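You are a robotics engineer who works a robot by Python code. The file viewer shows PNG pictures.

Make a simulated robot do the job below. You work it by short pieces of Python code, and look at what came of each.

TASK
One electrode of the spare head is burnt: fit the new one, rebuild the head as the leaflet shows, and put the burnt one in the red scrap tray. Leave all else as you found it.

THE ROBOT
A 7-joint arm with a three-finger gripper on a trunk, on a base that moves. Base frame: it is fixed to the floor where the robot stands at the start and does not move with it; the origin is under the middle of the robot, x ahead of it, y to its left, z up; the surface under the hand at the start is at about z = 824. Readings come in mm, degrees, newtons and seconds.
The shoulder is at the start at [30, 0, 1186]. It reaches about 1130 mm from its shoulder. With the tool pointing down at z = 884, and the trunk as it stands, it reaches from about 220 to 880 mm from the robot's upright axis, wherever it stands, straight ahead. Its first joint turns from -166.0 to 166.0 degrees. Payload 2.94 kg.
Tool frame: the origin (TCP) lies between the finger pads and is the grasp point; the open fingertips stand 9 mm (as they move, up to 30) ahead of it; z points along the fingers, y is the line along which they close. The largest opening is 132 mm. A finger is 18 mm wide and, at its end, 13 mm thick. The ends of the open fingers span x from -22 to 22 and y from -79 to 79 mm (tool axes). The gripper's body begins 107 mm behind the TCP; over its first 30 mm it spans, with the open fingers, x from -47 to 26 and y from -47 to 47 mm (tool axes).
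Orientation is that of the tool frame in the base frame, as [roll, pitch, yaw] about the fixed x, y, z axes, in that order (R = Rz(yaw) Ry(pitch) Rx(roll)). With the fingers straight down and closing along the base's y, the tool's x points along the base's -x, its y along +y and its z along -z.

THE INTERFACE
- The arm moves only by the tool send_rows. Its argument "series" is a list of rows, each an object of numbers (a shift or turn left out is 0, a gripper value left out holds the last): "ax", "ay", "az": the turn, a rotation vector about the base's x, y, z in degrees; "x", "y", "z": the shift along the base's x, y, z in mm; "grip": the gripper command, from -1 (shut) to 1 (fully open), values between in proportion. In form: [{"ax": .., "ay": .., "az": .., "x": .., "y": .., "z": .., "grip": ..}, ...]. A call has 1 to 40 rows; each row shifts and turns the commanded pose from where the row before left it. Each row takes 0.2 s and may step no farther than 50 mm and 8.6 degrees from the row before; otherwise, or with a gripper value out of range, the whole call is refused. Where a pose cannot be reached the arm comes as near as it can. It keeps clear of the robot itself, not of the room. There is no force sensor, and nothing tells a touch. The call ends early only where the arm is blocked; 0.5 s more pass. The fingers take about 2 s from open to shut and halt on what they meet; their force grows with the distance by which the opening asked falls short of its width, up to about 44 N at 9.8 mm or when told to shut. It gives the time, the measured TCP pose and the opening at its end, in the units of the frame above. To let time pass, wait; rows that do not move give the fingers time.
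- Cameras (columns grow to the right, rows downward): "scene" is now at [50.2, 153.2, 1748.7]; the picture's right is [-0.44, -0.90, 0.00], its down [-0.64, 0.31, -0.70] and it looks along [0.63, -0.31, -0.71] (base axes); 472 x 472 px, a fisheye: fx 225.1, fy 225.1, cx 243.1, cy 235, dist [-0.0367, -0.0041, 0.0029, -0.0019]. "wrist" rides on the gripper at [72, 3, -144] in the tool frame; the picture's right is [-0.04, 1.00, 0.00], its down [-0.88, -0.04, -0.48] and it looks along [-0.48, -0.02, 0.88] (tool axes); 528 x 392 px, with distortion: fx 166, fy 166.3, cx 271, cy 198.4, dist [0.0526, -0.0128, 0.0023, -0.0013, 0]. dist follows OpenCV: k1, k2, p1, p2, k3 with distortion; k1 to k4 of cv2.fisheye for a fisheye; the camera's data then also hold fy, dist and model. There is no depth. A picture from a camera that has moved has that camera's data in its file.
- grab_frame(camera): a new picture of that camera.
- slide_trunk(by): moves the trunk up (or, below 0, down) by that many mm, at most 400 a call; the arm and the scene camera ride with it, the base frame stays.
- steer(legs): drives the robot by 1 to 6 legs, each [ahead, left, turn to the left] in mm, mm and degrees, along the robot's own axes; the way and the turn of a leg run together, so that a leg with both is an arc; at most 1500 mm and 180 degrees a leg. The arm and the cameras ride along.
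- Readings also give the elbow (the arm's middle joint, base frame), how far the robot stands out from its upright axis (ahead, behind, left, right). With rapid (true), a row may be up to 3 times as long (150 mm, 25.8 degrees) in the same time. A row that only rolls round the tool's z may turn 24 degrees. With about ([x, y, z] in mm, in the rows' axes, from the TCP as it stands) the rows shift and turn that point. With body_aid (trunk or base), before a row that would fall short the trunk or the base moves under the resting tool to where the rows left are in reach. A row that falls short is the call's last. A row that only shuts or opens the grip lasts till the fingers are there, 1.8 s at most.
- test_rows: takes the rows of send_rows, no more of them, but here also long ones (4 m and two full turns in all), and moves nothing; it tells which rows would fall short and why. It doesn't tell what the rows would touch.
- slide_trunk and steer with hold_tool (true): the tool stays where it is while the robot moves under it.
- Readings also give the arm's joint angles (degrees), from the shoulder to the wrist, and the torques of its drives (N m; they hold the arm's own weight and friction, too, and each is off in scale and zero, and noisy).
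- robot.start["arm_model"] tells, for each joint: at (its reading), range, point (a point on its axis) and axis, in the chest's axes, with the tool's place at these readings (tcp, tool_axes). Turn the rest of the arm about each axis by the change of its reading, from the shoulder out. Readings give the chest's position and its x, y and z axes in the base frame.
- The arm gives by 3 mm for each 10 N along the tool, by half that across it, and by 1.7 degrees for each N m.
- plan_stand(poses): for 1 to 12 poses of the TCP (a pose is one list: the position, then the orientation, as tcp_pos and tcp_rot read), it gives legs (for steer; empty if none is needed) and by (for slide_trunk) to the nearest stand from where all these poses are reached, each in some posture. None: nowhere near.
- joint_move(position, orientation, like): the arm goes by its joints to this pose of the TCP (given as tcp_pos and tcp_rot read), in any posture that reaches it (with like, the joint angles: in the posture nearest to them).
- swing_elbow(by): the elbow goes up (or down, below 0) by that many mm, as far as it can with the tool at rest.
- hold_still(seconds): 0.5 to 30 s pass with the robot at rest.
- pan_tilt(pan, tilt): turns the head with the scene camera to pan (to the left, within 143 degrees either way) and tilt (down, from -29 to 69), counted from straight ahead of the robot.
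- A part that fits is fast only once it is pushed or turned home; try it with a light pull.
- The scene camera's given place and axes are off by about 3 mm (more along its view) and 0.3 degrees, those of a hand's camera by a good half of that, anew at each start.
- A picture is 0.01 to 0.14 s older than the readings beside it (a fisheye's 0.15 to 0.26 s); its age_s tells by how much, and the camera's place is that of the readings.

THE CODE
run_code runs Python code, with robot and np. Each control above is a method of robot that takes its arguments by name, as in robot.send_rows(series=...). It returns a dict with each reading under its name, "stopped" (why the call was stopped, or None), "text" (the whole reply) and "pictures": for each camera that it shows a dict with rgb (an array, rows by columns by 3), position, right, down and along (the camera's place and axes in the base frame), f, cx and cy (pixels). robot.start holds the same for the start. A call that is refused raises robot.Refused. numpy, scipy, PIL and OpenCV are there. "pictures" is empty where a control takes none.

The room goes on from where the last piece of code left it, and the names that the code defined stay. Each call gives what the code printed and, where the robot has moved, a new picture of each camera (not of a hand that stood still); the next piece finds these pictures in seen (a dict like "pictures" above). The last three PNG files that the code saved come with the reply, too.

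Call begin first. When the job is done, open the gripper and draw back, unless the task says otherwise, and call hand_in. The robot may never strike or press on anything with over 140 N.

Request:
begin()

```text
The code runs in /workdir/runs/start0.
time: 0.0
tcp_pos: [542.3, -231.6, 1062.3]
tcp_rot: [179.9, -0.1, -180.0]
grip_width: 131.9
joint angles: [24.4, 14.1, 19.7, 96.0, 0.1, 50.1, -24.5]
joint torques: [-0.93, -22.55, -18.91, -12.36, -0.15, -0.03, 0.01]
elbow: [223.3, -86.3, 1565.7]
trunk travel left (down, up): [-250.0, 290.0]
robot x, y, heading: [-0.4, 2.1, -0.2]
stands out: [607.0, 270.0, 272.0, 320.0]
chest position: [5.1, -1.0, 1184.9]
chest axes: [[1.0, 0.0, -0.0042], [0.0, 1.0, 0.0008], [0.0042, -0.0008, 1.0]]
head pan, tilt: [-26.0, 45.3]
at 0 s; pictures: scene, wrist
```

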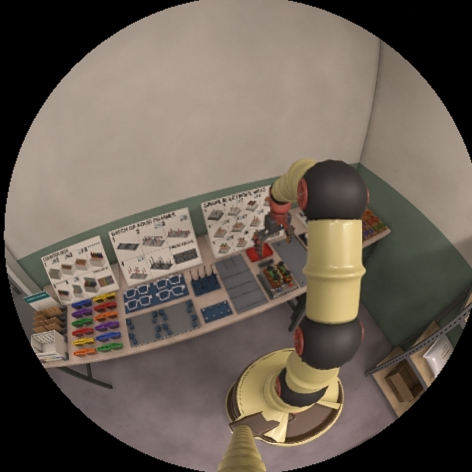

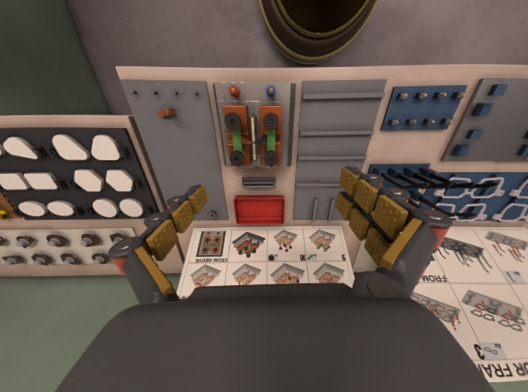

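```python
import cv2, numpy as np
from PIL import Image
s=robot.start
print(s.keys())
print(s['text'])
print(s['arm_model'])
for k,p in s['pictures'].items():
    print(k,{a:b for a,b in p.items() if a!='rgb'})
def up(img,box=None,sc=3,name='a.png'):
    if box: img=img[box[1]:box[3],box[0]:box[2]]
    im=cv2.resize(img,None,fx=sc,fy=sc,interpolation=cv2.INTER_CUBIC)
    Image.fromarray(im).save(name)
up(s['pictures']['scene']['rgb'],(180,170,340,320),6,'a.png')
up(s['pictures']['wrist']['rgb'],(110,50,400,300),4,'b.png')
```

```text
dict_keys(['stopped', 'text', 'time', 'tcp_pos', 'tcp_rot', 'grip_width', 'joint angles', 'joint torques', 'elbow', 'trunk travel left (down, up)', 'robot x, y, heading', 'stands out', 'chest position', 'chest axes', 'head pan, tilt', 'pictures', 'arm_model'])
time: 0.0
tcp_pos: [542.3, -231.6, 1062.3]
tcp_rot: [179.9, -0.1, -180.0]
grip_width: 131.9
joint angles: [24.4, 14.1, 19.7, 96.0, 0.1, 50.1, -24.5]
joint torques: [-0.93, -22.55, -18.91, -12.36, -0.15, -0.03, 0.01]
elbow: [223.3, -86.3, 1565.7]
trunk travel left (down, up): [-250.0, 290.0]
robot x, y, heading: [-0.4, 2.1, -0.2]
stands out: [607.0, 270.0, 272.0, 320.0]
chest position: [5.1, -1.0, 1184.9]
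chest axes: [[1.0, 0.0, -0.0042], [0.0, 1.0, 0.0008], [0.0042, -0.0008, 1.0]]
head pan, tilt: [-26.0, 45.3]
{'at': [24.43, 14.07, 19.68, 95.95, 0.09, 50.13, -24.49], 'range': [[-164.0, 164.0], [-84.0, 118.0], [-26.0, 95.0], [2.0, 147.0], [-164.0, 164.0], [-115.0, 115.0], [-172.0, 172.0]], 'point': [[25.7, 0.8, -176.8], [25.0, 0.9, 1.2], [73.5, -21.4, 218.3], [217.4, -87.0, 381.8], [334.4, -140.0, 329.9], [531.7, -229.5, 151.5], [532.3, -229.6, 81.5]], 'axis': [[0.0042, -0.0008, -1.0], [0.4136, 0.9105, 0.0011], [0.4136, 0.9105, 0.0011], [0.4136, 0.9105, 0.0011], [0.7032, -0.3187, -0.6356], [0.4145, 0.91, 0.0023], [0.0074, -0.0009, -1.0]], 'slides': [False, False, False, False, False, False, False], 'tcp': [533.7, -229.7, -116.5], 'tool_axes': [[-1.0, -0.0001, -0.0074], [-0.0001, 1.0, -0.0009], [0.0074, -0.0009, -1.0]]}
scene {'position': array([  50.2,  153.2, 1748.7]), 'right': array([-0.4376, -0.8992,  0.0012]), 'down': array([-0.6426,  0.3118, -0.6999]), 'along': array([ 0.6289, -0.307 , -0.7143]), 'f': 225.1, 'cx': 243.1, 'cy': 235.0, 'fy': 225.1, 'dist': array([-0.0367, -0.0041,  0.0029, -0.0019]), 'model': 'fisheye', 'age_s': 0.233}
wrist {'position': array([ 470.9, -228.7, 1205.5]), 'right': array([4.420e-02, 9.991e-01, 2.000e-04]), 'down': array([ 0.8791, -0.039 ,  0.475 ]), 'along': array([ 0.4745, -0.0208, -0.88  ]), 'f': 166.0, 'cx': 271.0, 'cy': 198.4, 'fy': 166.3, 'dist': array([ 0.0526, -0.0128,  0.0023, -0.0013,  0.    ]), 'model': 'radial', 'age_s': 0.027}
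at 0 s; pictures: a.png, b.png
```

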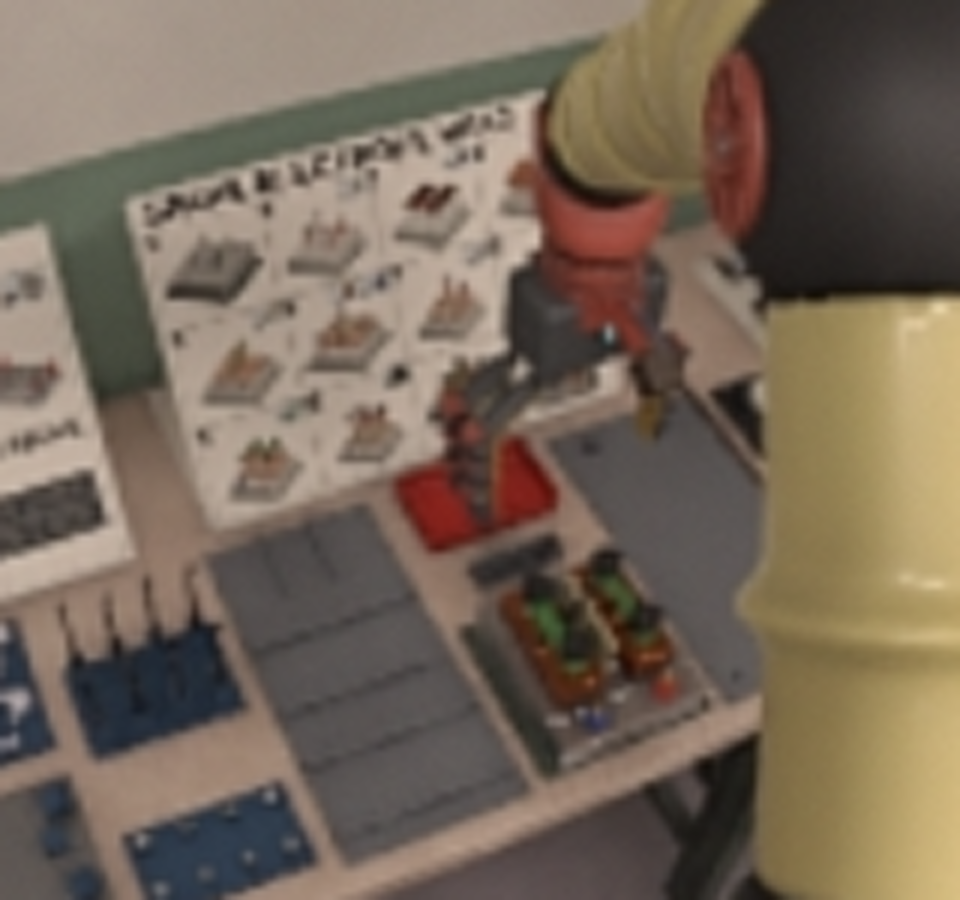

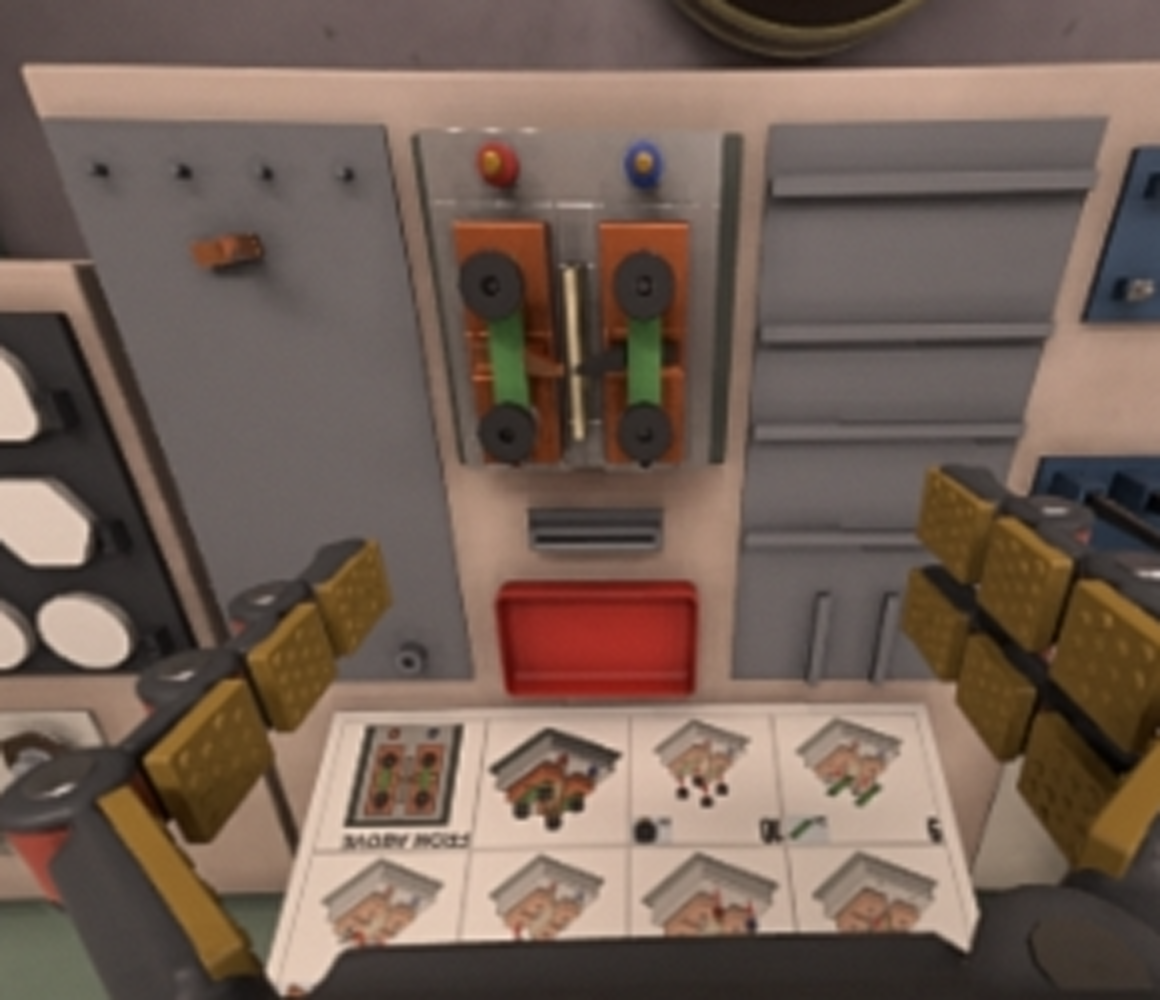

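```python
from scipy.spatial.transform import Rotation as Rot
import json, pickle
def Kof(p): return np.array([[p['f'],0,p['cx']],[0,p.get('fy',p['f']),p['cy']],[0,0,1.]])
def Rc(p): return np.array([p['right'],p['down'],p['along']])
def ray(p,uv):
    pts=np.array(uv,float).reshape(-1,1,2)
    if p['model']=='fisheye': n=cv2.fisheye.undistortPoints(pts,Kof(p),np.array(p['dist'],float))
    else: n=cv2.undistortPointsIter(pts,Kof(p),np.array(p['dist'],float),None,None,(3,100,1e-9))
    n=n.reshape(-1,2); d=np.c_[n,np.ones(len(n))]@Rc(p)
    d/=np.linalg.norm(d,axis=1)[:,None]
    return d if np.ndim(uv)>1 else d[0]
def proj(p,X):
    X=np.array(X,float); one=X.ndim==1
    c=(X.reshape(-1,3)-p['position'])@Rc(p).T
    if p['model']=='fisheye':
        r=np.hypot(c[:,0],c[:,1]); th=np.arctan2(r,c[:,2]); k=p['dist']
        td=th*(1+k[0]*th**2+k[1]*th**4+k[2]*th**6+k[3]*th**8); s_=td/np.maximum(r,1e-9)
        x=c[:,0]*s_;y=c[:,1]*s_
    else:
        a=c[:,0]/c[:,2];b=c[:,1]/c[:,2];r2=a*a+b*b;k=p['dist']
        q=1+k[0]*r2+k[1]*r2**2+k[4]*r2**3
        x=a*q+2*k[2]*a*b+k[3]*(r2+2*a*a); y=b*q+k[2]*(r2+2*b*b)+2*k[3]*a*b
    uv=np.c_[p['f']*x+p['cx'],p.get('fy',p['f'])*y+p['cy']]
    return uv[0] if one else uv
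def onz(p,uv,z):
    d=ray(p,uv); 
    if d.ndim==1: return p['position']+d*(z-p['position'][2])/d[2]
    return p['position']+d*((z-p['position'][2])/d[:,2])[:,None]
def tri(obs):
    A=np.zeros((3,3));b=np.zeros(3)
    for p,uv in obs:
        d=ray(p,uv);M=np.eye(3)-np.outer(d,d);A+=M;b+=M@p['position']
    X=np.linalg.solve(A,b)
    return X,[np.round(proj(p,X)-uv,1) for p,uv in obs]
np.set_printoptions(precision=1,suppress=True,linewidth=160)
W0=s['pictures']['wrist'];S0=s['pictures']['scene']
w=lambda x,y:(110+x/4,50+y/4)
sc_=lambda x,y:(180+x/6,170+y/6)
print('leaflet bl',tri([(W0,w(922,706)),(S0,sc_(213,533))]))
print('leaflet br',onz(W0,w(335,710),824))
print('tray',tri([(W0,w(697,584)),(S0,sc_(430,552))]))
print('red',tri([(W0,w(496,163)),(S0,sc_(665,686))]))
print('blue',tri([(W0,w(644,163)),(S0,sc_(595,718))]))
print('nut',tri([(W0,w(644,286)),(S0,sc_(578,645))]))
for n,q in dict(a=(415,132),b=(742,135),c=(722,463),d=(465,463),newel=(240,250),pin=(345,175),pin4=(100,172),bush=(408,660),slot=(595,530)).items(): print(n,onz(W0,w(*q),826))
print(onz(S0,sc_(128,200),1050),onz(S0,sc_(128,200),1100),onz(S0,sc_(128,200),1000))
```

```text
leaflet bl (array([781.4, -39.6, 813.1]), [array([-0.1, -0.8]), array([-0.1, -0.4])])
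leaflet br [ 760.2 -460.8  824. ]
tray (array([ 676.3, -202.5,  813.6]), [array([-0. , -0.1]), array([-0., -0.])])
red (array([ 443.9, -290.2,  859. ]), [array([0.8, 0.5]), array([0.3, 0. ])])
blue (array([ 446.2, -226.5,  856.2]), [array([0.5, 0.5]), array([0.2, 0.1])])
nut (array([ 490.4, -229.8,  897.7]), [array([-0.2, -0.2]), array([-0.1, -0. ])])
a [ 427.5 -332.9  826. ]
b [ 434.6 -181.   826. ]
c [ 590.7 -188.1  826. ]
d [ 584.3 -338.3  826. ]
newel [ 472.5 -429.5  826. ]
pin [ 443.  -369.6  826. ]
pin4 [ 439.  -482.6  826. ]
bush [ 719.5 -400.3  826. ]
slot [ 629.7 -265.9  826. ]
[ 965.1  -53.3 1050. ] [ 899.6  -38.5 1100. ] [1030.6  -68.1 1000. ]
at 0 s; pictures: none, as the robot has not moved
```

```python
class St: pass
st=St(); st.r=s; st.log=[]
def Rof(r): return Rot.from_euler('xyz',r['tcp_rot'],degrees=True)
def P(): return np.array(st.r['tcp_pos'],float)
def RR(): return Rof(st.r)
R0=Rot.from_matrix(np.array([[-1,0,0],[0,1,0],[0,0,-1.]]).T)
def ori(yaw=0,pitch=0,roll=0):
    # pitch>0: fingers lean to +x (before yaw); roll>0: fingers lean to +y
    return Rot.from_euler('z',yaw,degrees=True)*Rot.from_euler('x',roll,degrees=True)*Rot.from_euler('y',-pitch,degrees=True)*R0
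def rows_to(dp,dr,step=30,astep=6,grip=None):
    n=int(max(1,np.ceil(np.linalg.norm(dp)/step),np.ceil(np.linalg.norm(dr)/astep)))
    rows=[]
    for i in range(n):
        r=dict(x=float(dp[0]/n),y=float(dp[1]/n),z=float(dp[2]/n),ax=float(dr[0]/n),ay=float(dr[1]/n),az=float(dr[2]/n))
        if grip is not None: r['grip']=float(grip)
        rows.append(r)
    return rows
def send(rows,quiet=False,**k):
    for i in range(0,len(rows),40):
        r=robot.send_rows(series=rows[i:i+40],**k); st.r=r
        if r['stopped']: print('STOPPED',r['stopped'],r['text']); break
    if not quiet: show()
    return r
def show():
    r=st.r; print('t',r['time'],'pos',r['tcp_pos'],'rot',r['tcp_rot'],'w',r['grip_width'],'q',r['joint angles'],'tq',r['joint torques'])
def plan(pos=None,R=None,**k):
    dp=np.zeros(3) if pos is None else np.array(pos,float)-P()
    dr=np.zeros(3) if R is None else np.degrees((R*RR().inv()).as_rotvec())
    return rows_to(dp,dr,**k)
def goto(pos=None,R=None,quiet=False,**k): return send(plan(pos,R,**k),quiet=quiet)
def rel(dx=0,dy=0,dz=0,quiet=False,**k): return send(rows_to(np.array([dx,dy,dz],float),np.zeros(3),**k),quiet=quiet)
def grab(c='wrist'):
    r=robot.grab_frame(camera=c); p=r['pictures'][c]; p['tcp']=P(); p['R']=RR(); return p
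def save(img,name,box=None,sc=3,rot=False):
    if isinstance(img,dict): img=img['rgb']
    if box: img=img[box[1]:box[3],box[0]:box[2]]
    im=cv2.resize(img,None,fx=sc,fy=sc,interpolation=cv2.INTER_CUBIC)
    if rot: im=im[::-1,::-1]
    Image.fromarray(np.ascontiguousarray(im)).save(name)
rows=plan([640,-250,1090],ori(0,35))
print(robot.test_rows(series=rows)['text'])
r=send(rows); print(r['text']); print(r['pictures'].keys())
L0=grab(); save(L0,'a.png',sc=2.5,rot=True)
```

```text
every row is in reach
t 2.5 pos [638.4, -249.2, 1092.5] rot [-179.9, 35.0, 179.9] w 131.9 q [28.8, 4.2, 32.2, 96.5, 47.4, 21.9, -69.3] tq [-1.26, -20.35, -20.06, -13.24, 0.38, -0.51, 0.11]
time: 2.5
tcp_pos: [638.4, -249.2, 1092.5]
tcp_rot: [-179.9, 35.0, 179.9]
grip_width: 131.9
joint angles: [28.8, 4.2, 32.2, 96.5, 47.4, 21.9, -69.3]
joint torques: [-1.26, -20.35, -20.06, -13.24, 0.38, -0.51, 0.11]
elbow: [189.2, -89.5, 1567.9]
joints allow a turn about the tool's z of: [250.0, -120.0]
trunk travel left (down, up): [-250.0, 290.0]
robot x, y, heading: [-0.4, 2.1, -0.2]
stands out: [662.0, 270.0, 272.0, 337.0]
chest position: [4.6, -1.0, 1185.0]
chest axes: [[1.0, 0.0, -0.0038], [0.0, 1.0, 0.0007], [0.0038, -0.0007, 1.0]]
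head pan, tilt: [-26.0, 45.3]
dict_keys([])
at 2 s; pictures: scene, wrist, a.png
```

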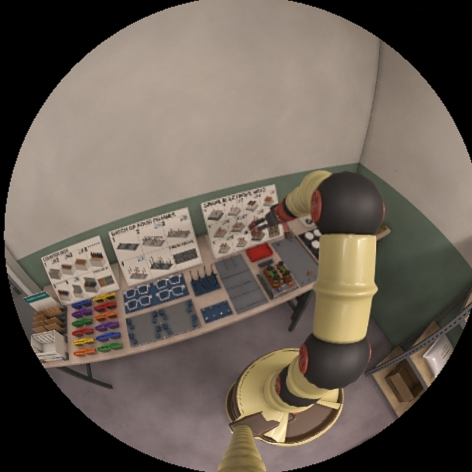

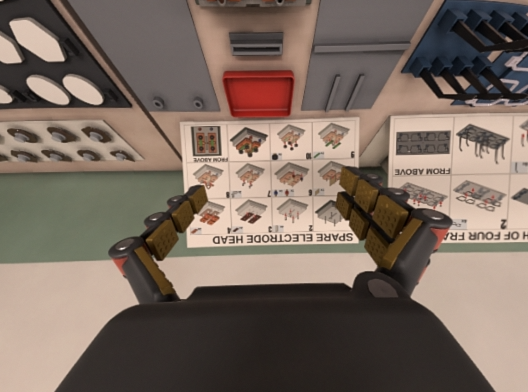

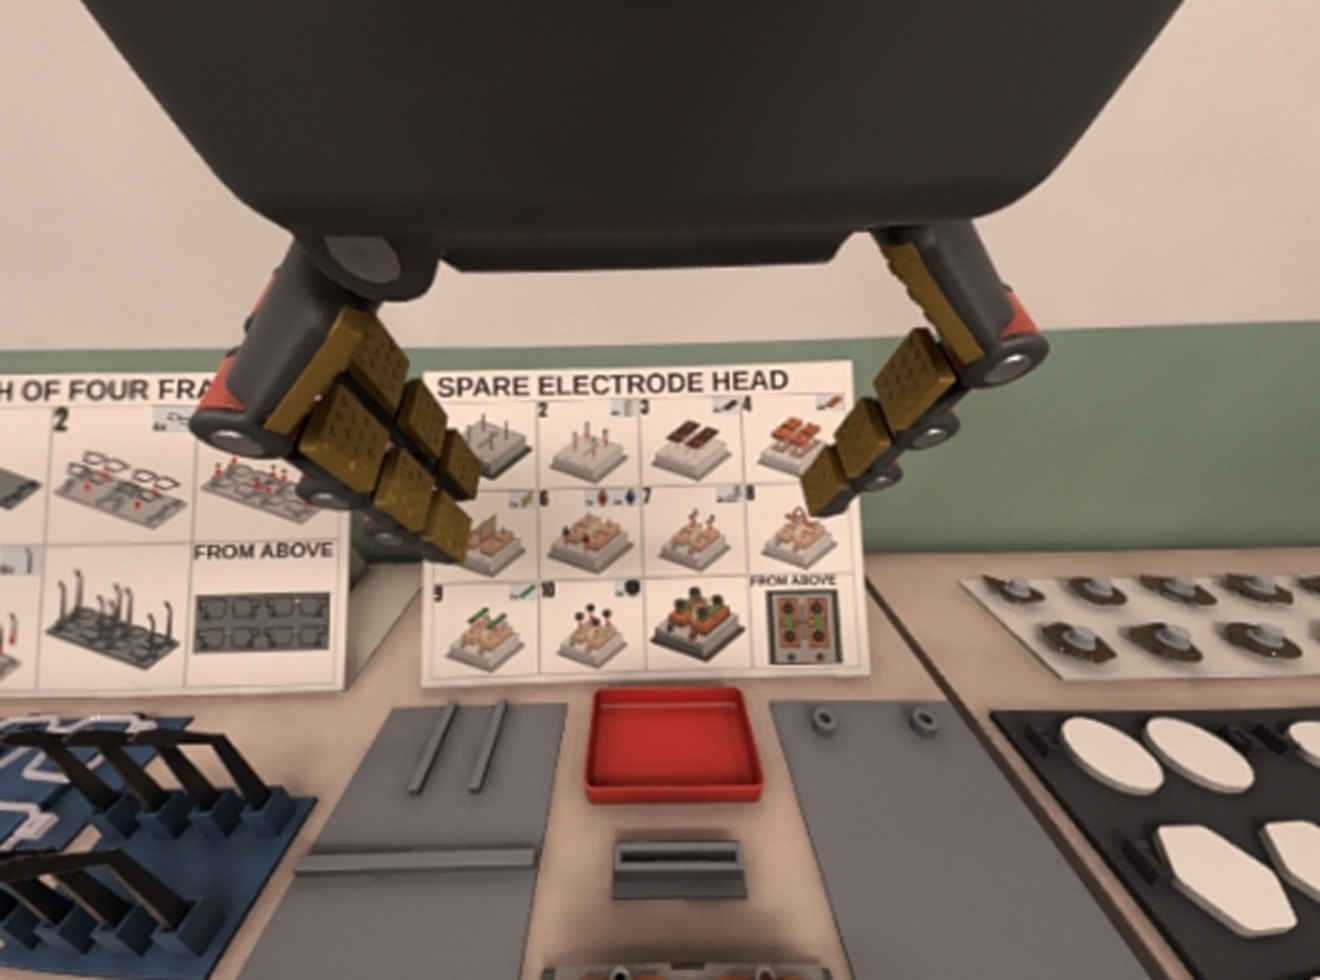

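```python
l=lambda x,y:(527.5-(x+.5)/2.5,391.5-(y+.5)/2.5)
print('bl',tri([(W0,w(922,706)),(S0,sc_(213,533)),(L0,l(422,686))]))
print('br',tri([(W0,w(335,710)),(L0,l(870,675))]))
print('tl',tri([(S0,sc_(128,200)),(L0,l(424,373))]))
print('tray',tri([(W0,w(697,584)),(S0,sc_(430,552)),(L0,l(586,800))]))
print('bush',tri([(W0,w(408,660)),(L0,l(824,717))]))
print('mat',tri([(W0,w(473,679)),(L0,l(770,701))]))
print('mat',tri([(W0,w(733,679)),(L0,l(566,704))]))
```

```text
bl (array([780.5, -39.4, 814.4]), [array([ 0.2, -0.8]), array([-0.1, -0.4]), array([-0.3, -0. ])])
br (array([ 673.7, -391.7,  937.8]), [array([-0.1, -0.1]), array([0.1, 0.1])])
tl (array([ 926.4,  -45.2, 1080.7]), [array([ 0.1, -0.2]), array([ 0.3, -0.4])])
tray (array([ 677.1, -203.2,  811.6]), [array([-0.3, -0.2]), array([0. , 0.1]), array([0.5, 0.5])])
bush (array([ 447.4, -212.8, 1241. ]), [array([0.9, 0.6]), array([-0.6, -0.4])])
mat (array([ 937.3, -457.5,  542.6]), [array([-0.2,  0.2]), array([ 0.1, -0.2])])
mat (array([ 785.8, -171.3,  769.6]), [array([ 0. , -0.2]), array([-0. ,  0.3])])
at 2 s; pictures: none, as the robot has not moved
```

```python
bl=np.array([780.5,-39.4,814.4]); tl=np.array([926.4,-45.2,1080.7]); br=onz(L0,l(870,675),814.4); print(br)
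def frame(bl,tl,br):
    eu=(br-bl)/np.linalg.norm(br-bl); ev=tl-bl; ev=ev-eu*(ev@eu); ev/=np.linalg.norm(ev); return eu,ev,np.cross(eu,ev)
eu,ev,en=frame(bl,tl,br); print(eu*100,ev*100,en*100,np.linalg.norm(br-bl),np.linalg.norm(tl-bl))
CAM=np.array([72,3,-144.])
def tcp_for_cam(c,R): return np.array(c)-R.apply(CAM)
Rl=ori(0,33)
Ls=[]
for u in (110,320):
    c=bl+eu*u+ev*240+en*260
    goto(tcp_for_cam(c,Rl),Rl); Ls.append(grab())
save(Ls[0],'a.png',sc=2.5,rot=True);save(Ls[1],'b.png',sc=2.5,rot=True)
```

```text
[ 768.9 -469.7  814.4]
[  -2.7 -100.     0. ] [48.1 -1.3 87.7] [-87.7   2.4  48.1] 430.4192264169174 303.70403355898986
t 4.9 pos [806.3, -149.1, 1066.5] rot [-179.8, 32.8, 179.9] w 131.9 q [13.4, 26.6, 18.2, 82.7, 20.3, 21.2, -30.4] tq [-0.78, -29.16, -21.93, -13.96, 0.21, -1.19, 0.09]
t 7.7 pos [796.5, -361.0, 1069.8] rot [179.9, 33.1, -179.7] w 131.9 q [30.4, 35.7, 16.6, 67.9, 30.1, 34.0, -52.0] tq [-0.87, -31.96, -23.2, -14.23, 0.44, -0.7, 0.13]
at 8 s; pictures: scene, wrist, a.png, b.png
```

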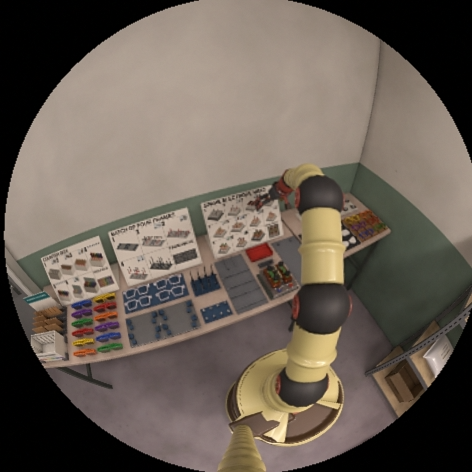

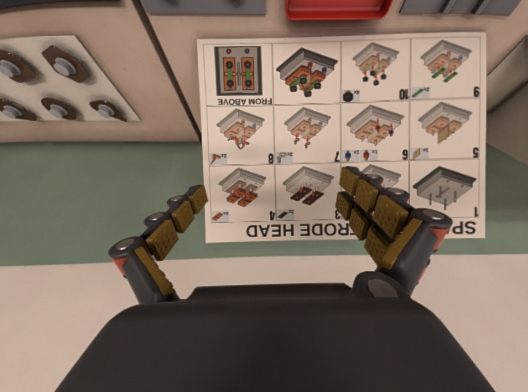

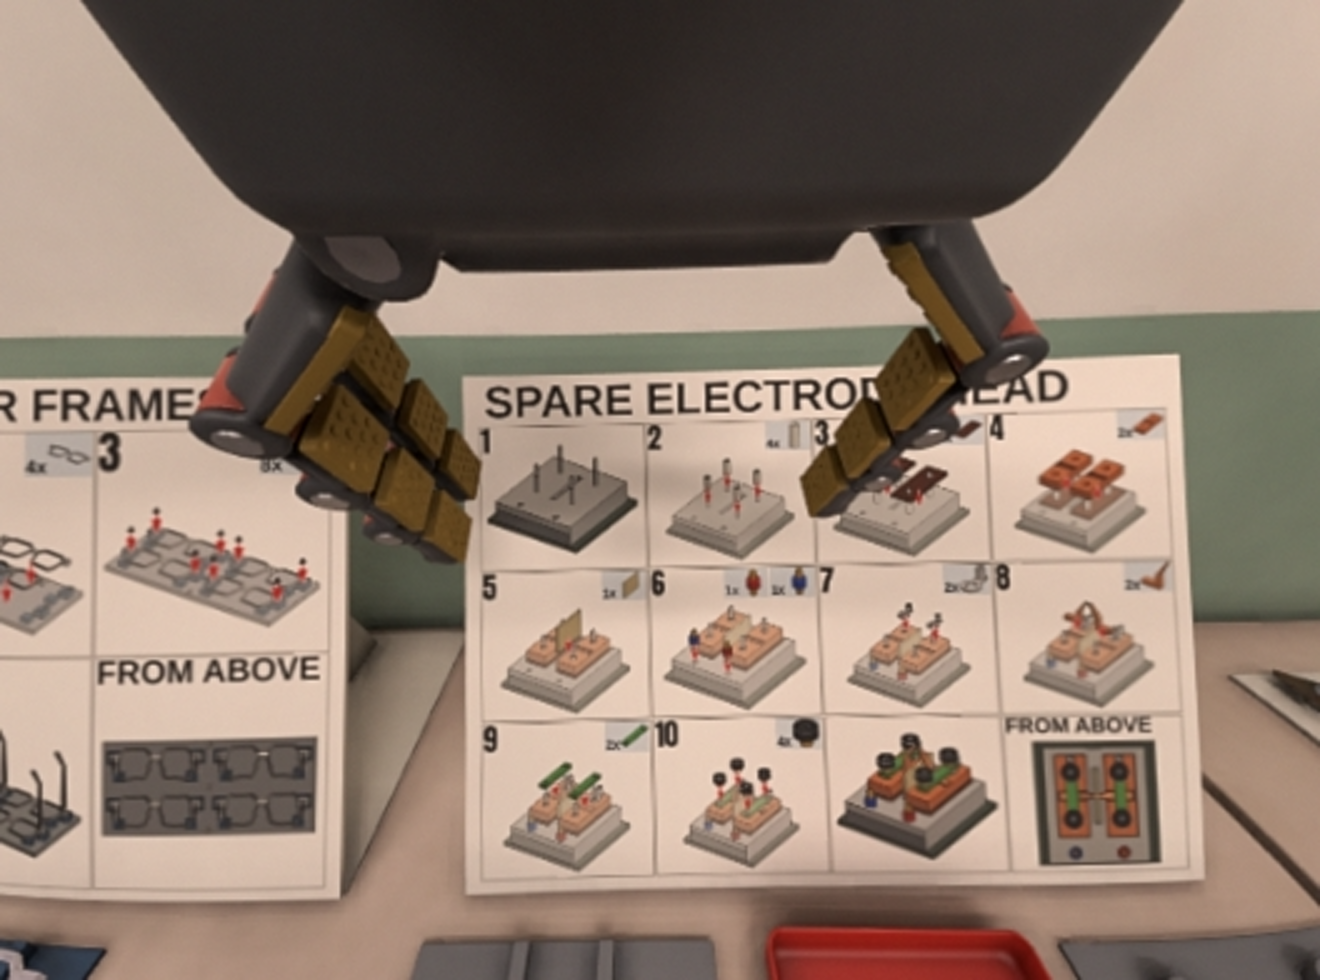

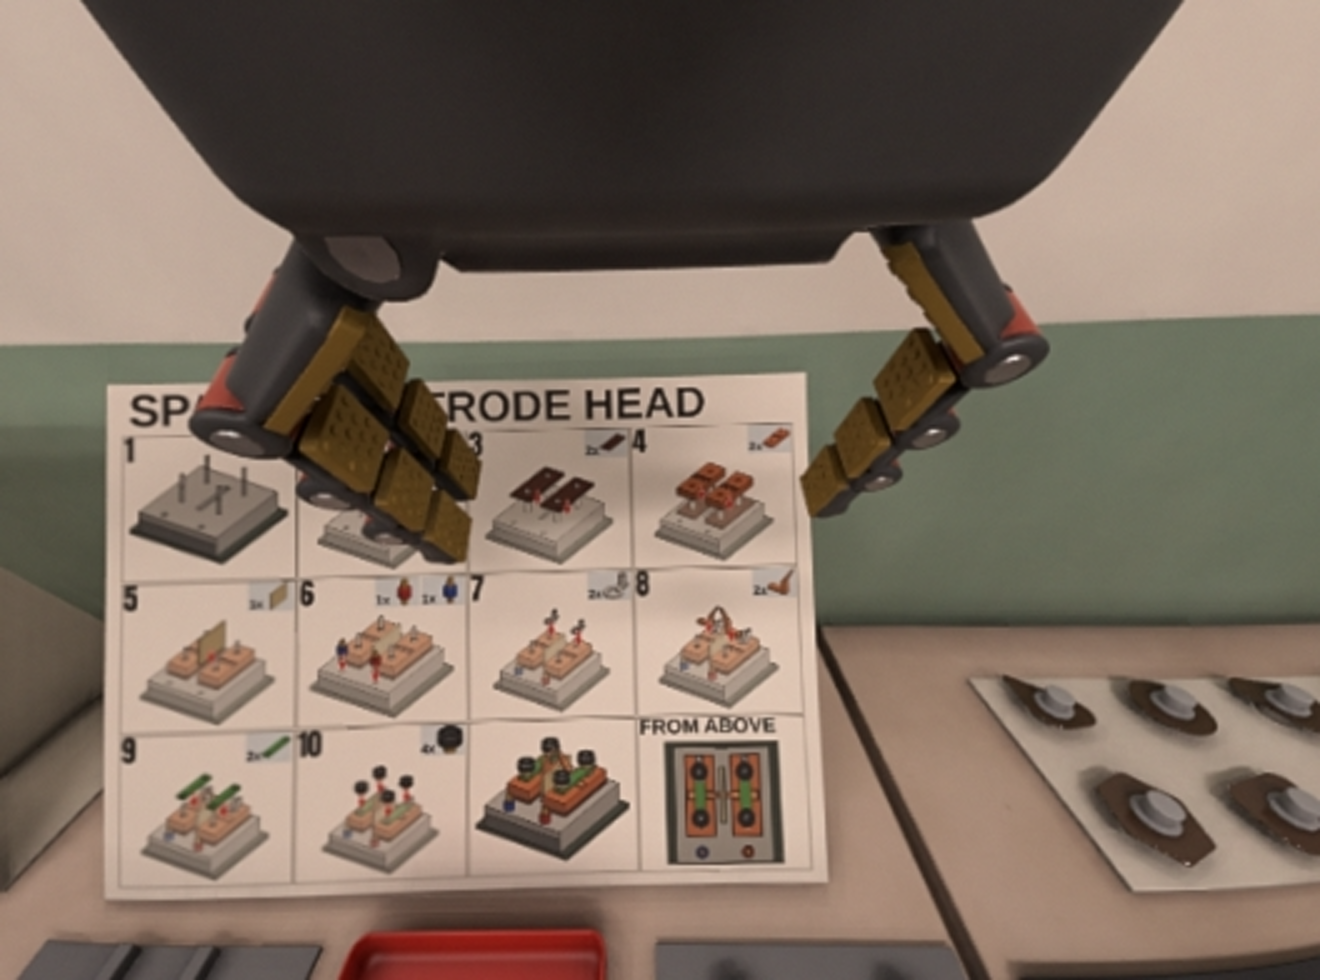

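```python
C={}
for n,a,b in (('bl',(466,893),(106,899)),('br',(1204,879),(828,881)),('tl',(462,377),(107,385)),('tr',(1179,354),(805,373))):
    X,e=tri([(Ls[0],l(*a)),(Ls[1],l(*b))]); C[n]=X; print(n,X,e)
eu,ev,en=frame(C['bl'],C['tl'],C['br']); bl=C['bl']; print(en*100,(C['tr']-bl)@en)
Lp=[]
for u,v in ((320,200),(375,200),(265,200),(160,200),(55,200)):
    c=bl+eu*u+ev*v+en*208
    goto(tcp_for_cam(c,Rl),Rl); Lp.append(grab())
def rect(p,o,e1,e2,w_,h_,sc):
    uu,vv=np.meshgrid(np.arange(int(w_*sc))/sc,np.arange(int(h_*sc))/sc)
    X=o+uu[...,None]*e1+vv[...,None]*e2
    uv=proj(p,X.reshape(-1,3)).reshape(*uu.shape,2).astype(np.float32)
    return cv2.remap(p['rgb'],uv[...,0],uv[...,1],cv2.INTER_LANCZOS4)
Image.fromarray(rect(Lp[0],bl+eu*210+ev*185,eu,-ev,220,185,6)).save('a.png')
Image.fromarray(rect(Lp[3],bl+eu*0+ev*185,eu,-ev,220,185,6)).save('b.png')
```

```text
bl [772.5 -42.9 823.3] [array([-0.1,  0.4]), array([ 0.2, -0.4])]
br [ 763.2 -464.1  821.4] [array([0.2, 0.3]), array([-0.1, -0.4])]
tl [ 923.6  -46.  1083. ] [array([0.1, 0.5]), array([-0.2, -0.5])]
tr [ 914.  -468.  1082.1] [array([-0. ,  0.2]), array([ 0. , -0.2])]
[-86.4   1.7  50.3] 0.7843537387888635
t 9.3 pos [826.8, -365.6, 1015.8] rot [179.9, 33.2, 179.8] w 131.9 q [29.4, 42.5, 16.8, 62.8, 30.8, 31.6, -51.9] tq [-0.81, -34.53, -23.52, -13.74, 0.56, -0.84, 0.07]
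t 10.8 pos [822.5, -419.4, 1017.7] rot [179.9, 33.0, 179.7] w 131.9 q [33.1, 47.0, 14.5, 57.0, 30.1, 36.4, -53.5] tq [-1.04, -35.47, -24.38, -14.82, 0.43, -0.68, 0.17]
t 12.7 pos [827.6, -308.1, 1018.9] rot [180.0, 33.0, -179.7] w 131.9 q [25.5, 38.2, 19.1, 67.1, 30.2, 28.3, -49.2] tq [-0.26, -33.35, -23.28, -14.03, 0.48, -0.77, 0.06]
t 14.7 pos [826.9, -207.6, 1019.3] rot [-179.9, 33.0, -179.8] w 131.9 q [17.8, 32.7, 21.4, 74.3, 26.9, 21.7, -40.4] tq [-0.91, -31.46, -22.5, -13.26, 0.29, -0.99, 0.04]
t 16.6 pos [830.9, -100.0, 1017.9] rot [-179.9, 33.0, -179.8] w 131.9 q [8.8, 30.7, 20.7, 79.2, 16.8, 16.9, -23.6] tq [-0.86, -30.38, -22.44, -13.24, 0.08, -1.18, 0.09]
at 17 s; pictures: scene, wrist, a.png, b.png
```

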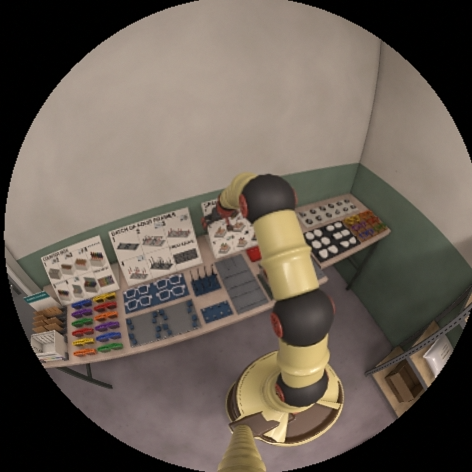

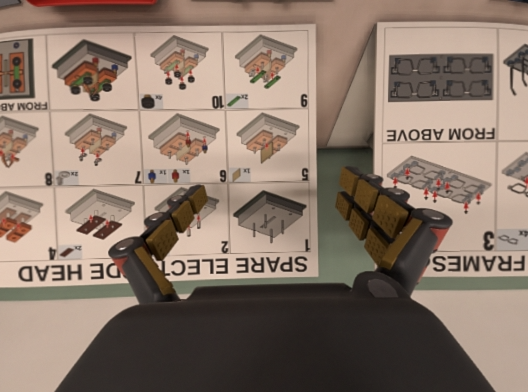

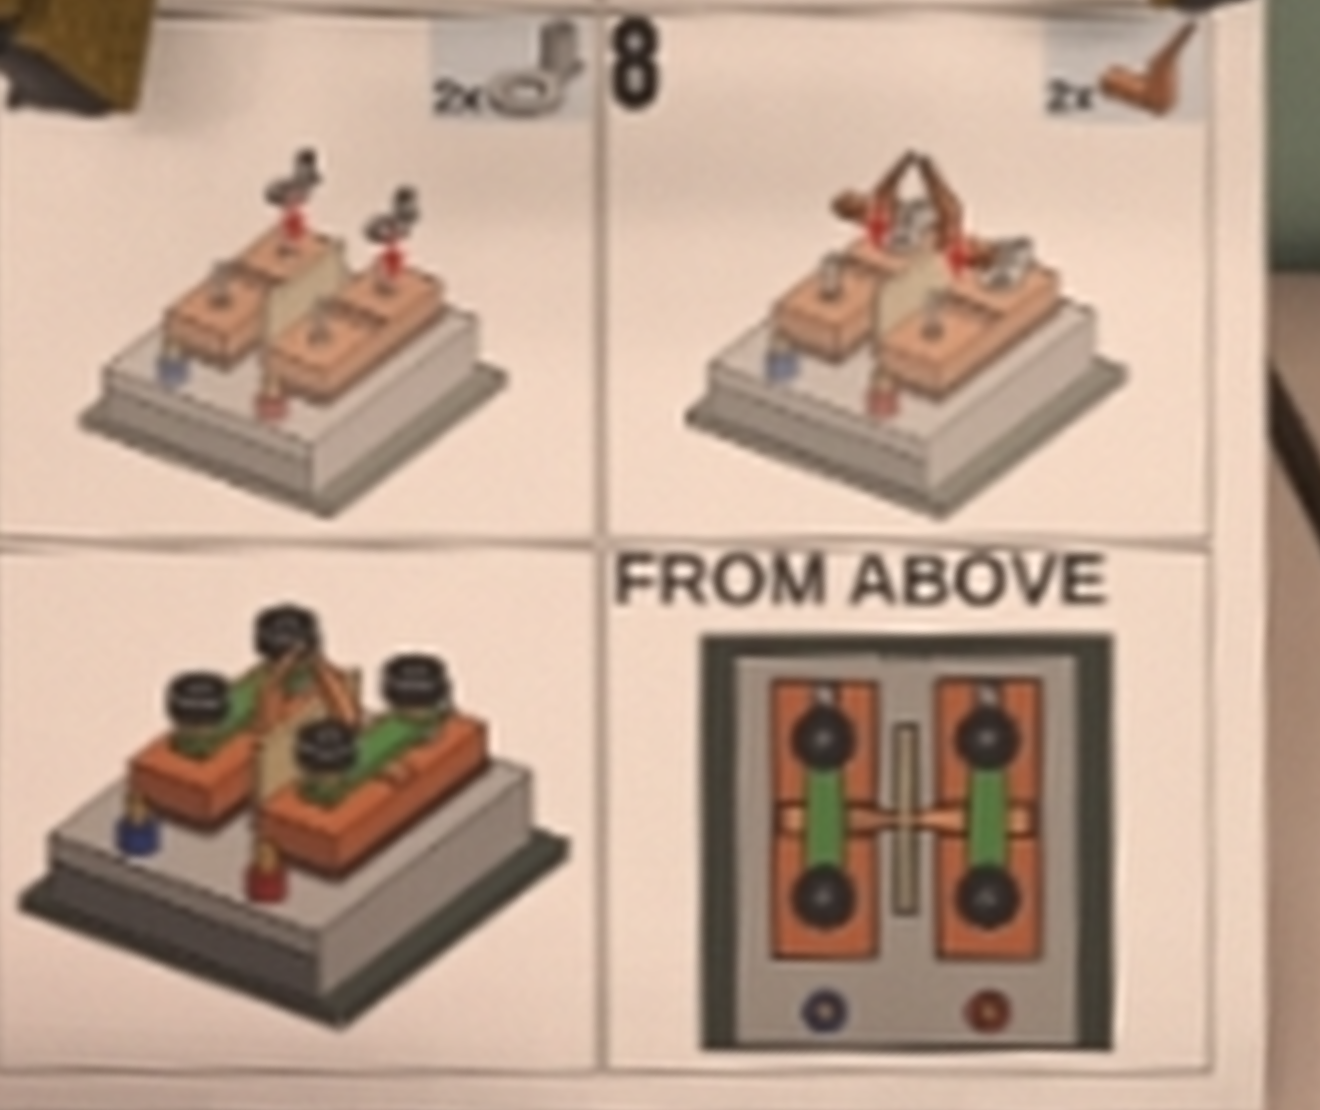

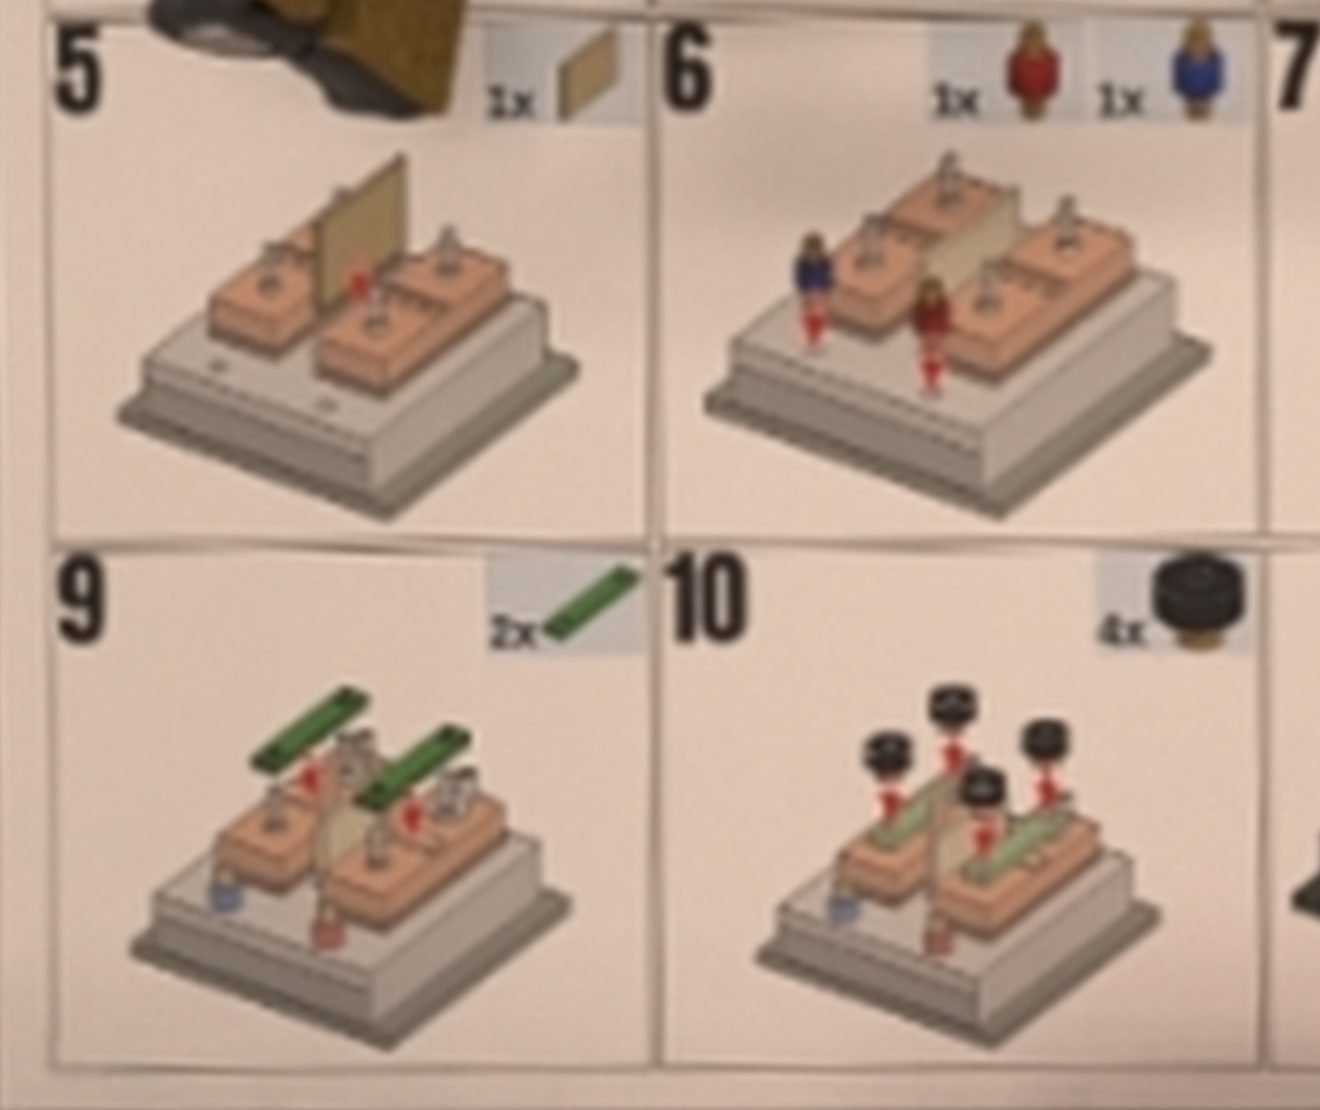

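```python
Image.fromarray(rect(Lp[1],bl+eu*210+ev*275,eu,-ev,220,95,6)).save('c.png')
goto([720,-200,1080],ori(0,15))
goto([590,-260,975],ori(0,0))
H=[grab()]
save(H[0],'a.png',box=(150,20,400,230),sc=5,rot=True)
```

```text
t 18.9 pos [720.2, -200.2, 1082.1] rot [-179.8, 14.8, 179.9] w 131.9 q [17.8, 25.4, 15.6, 81.2, 6.3, 43.4, -21.7] tq [-1.03, -28.42, -21.28, -13.66, -0.03, -0.61, 0.07]
t 21.2 pos [589.7, -259.1, 973.3] rot [180.0, 0.1, 179.9] w 131.9 q [25.1, 26.5, 21.0, 88.2, 0.3, 43.9, -25.2] tq [-1.19, -26.93, -19.99, -11.36, -0.22, -0.08, 0.09]
at 21 s; pictures: scene, wrist, c.png, a.png
```

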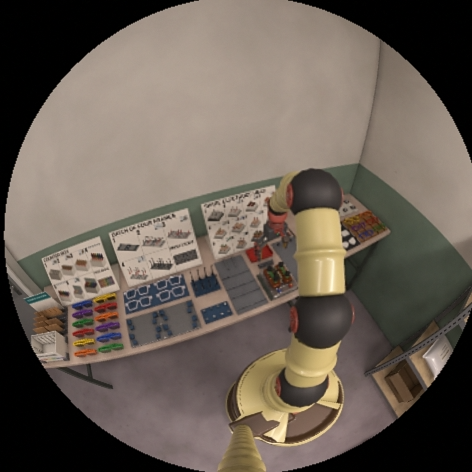

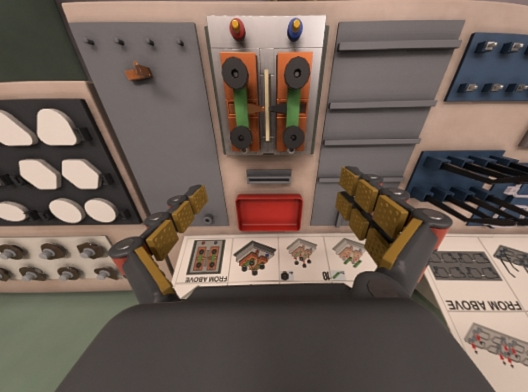

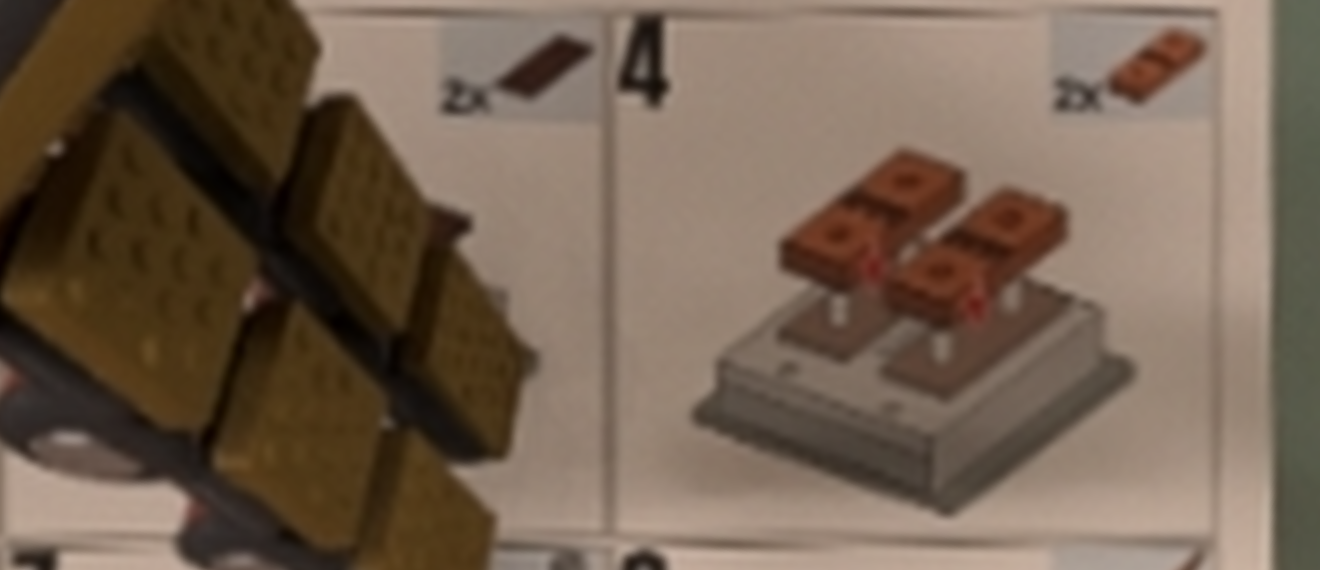

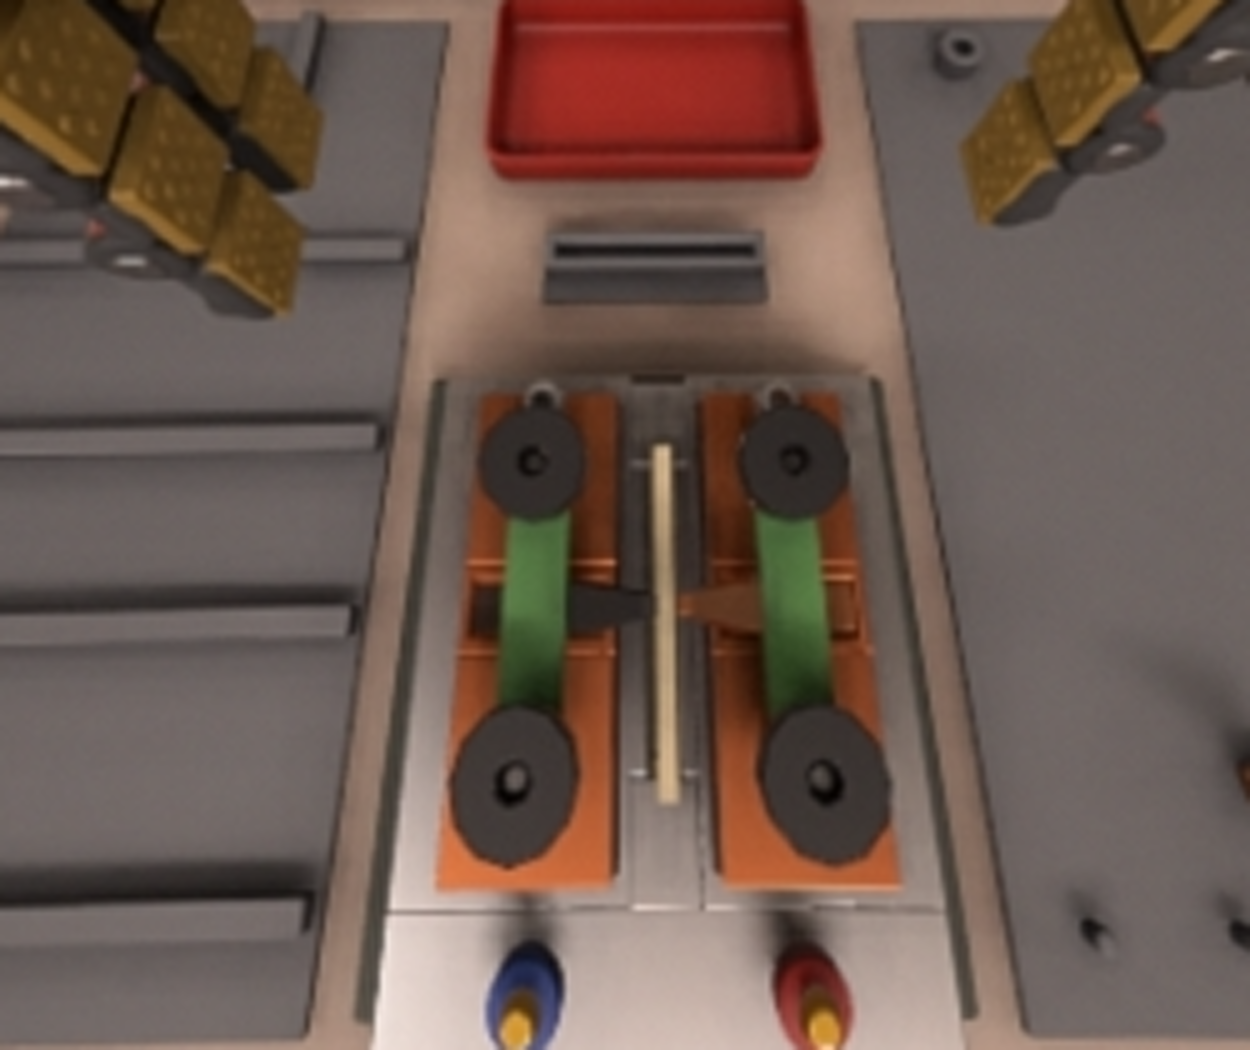

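```python
HC=np.array([520,-260,885.])
def view(target,yaw,pitch,dist,up_px=30,**k):
    R=ori(yaw,pitch)
    d=np.array([-0.48,-0.02,0.88])+np.array([0.88,0.04,0.48])*up_px/166; d/=np.linalg.norm(d)
    c=np.array(target)-R.apply(d)*dist
    t=tcp_for_cam(c,R)
    return t,R
def settle(t=0.5):
    st.r=robot.hold_still(seconds=t)
for a in ((0,20,215,30),(0,35,230,40),(-90,0,225,30),(-90,25,230,40)):
    t,R=view(HC,*a); print(t)
    assert t[2]>935
    goto(t,R); settle(); H.append(grab())
def crop(p,X,r=60,sc=6,rot=True):
    u,v=np.round(proj(p,X)).astype(int)
    im=cv2.copyMakeBorder(p['rgb'],200,200,200,200,0)[v-r+200:v+r+200,u-r+200:u+r+200]
    im=cv2.resize(im,None,fx=sc,fy=sc,interpolation=cv2.INTER_CUBIC)
    return np.ascontiguousarray(im[::-1,::-1]) if rot else im
def sv(ims,name,n=2):
    ims=list(ims)
    while len(ims)%n: ims.append(np.zeros_like(ims[0]))
    Image.fromarray(np.vstack([np.hstack(ims[i:i+n]) for i in range(0,len(ims),n)])).save(name)
sv([crop(p,HC,70,5) for p in H[1:5]],'a.png')
```

```text
[ 503.5 -260.3  942.9]
t 23.0 pos [502.1, -260.4, 943.7] rot [179.8, 20.1, 179.9] w 131.9 q [34.6, 6.2, 41.0, 103.1, 42.0, 17.2, -73.6] tq [-0.7, -19.65, -18.2, -9.91, 0.16, -0.24, 0.02]
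[ 485.2 -260.7  956. ]
t 24.6 pos [486.0, -259.9, 957.0] rot [180.0, 35.1, -179.9] w 131.9 q [40.9, -19.2, 74.0, 91.5, 76.4, 22.9, -110.7] tq [-1.31, -14.09, -20.44, -10.12, 0.28, 0.42, 0.18]
[ 519.8 -261.1  954.5]
t 28.8 pos [519.7, -262.3, 951.9] rot [-179.8, 0.2, 89.9] w 131.9 q [28.2, 39.1, -11.0, 117.7, -0.2, 33.9, 62.0] tq [-0.67, -26.22, -15.77, -9.51, -0.07, -0.23, 0.01]
[ 519.3 -238.1  960.9]
t 31.3 pos [520.9, -237.8, 961.9] rot [179.8, 24.9, 90.0] w 131.9 q [14.4, 35.2, -7.6, 124.4, -51.4, 31.5, 121.0] tq [-0.55, -23.78, -15.03, -8.87, -0.59, 0.37, 0.04]
at 32 s; pictures: scene, wrist, a.png
```

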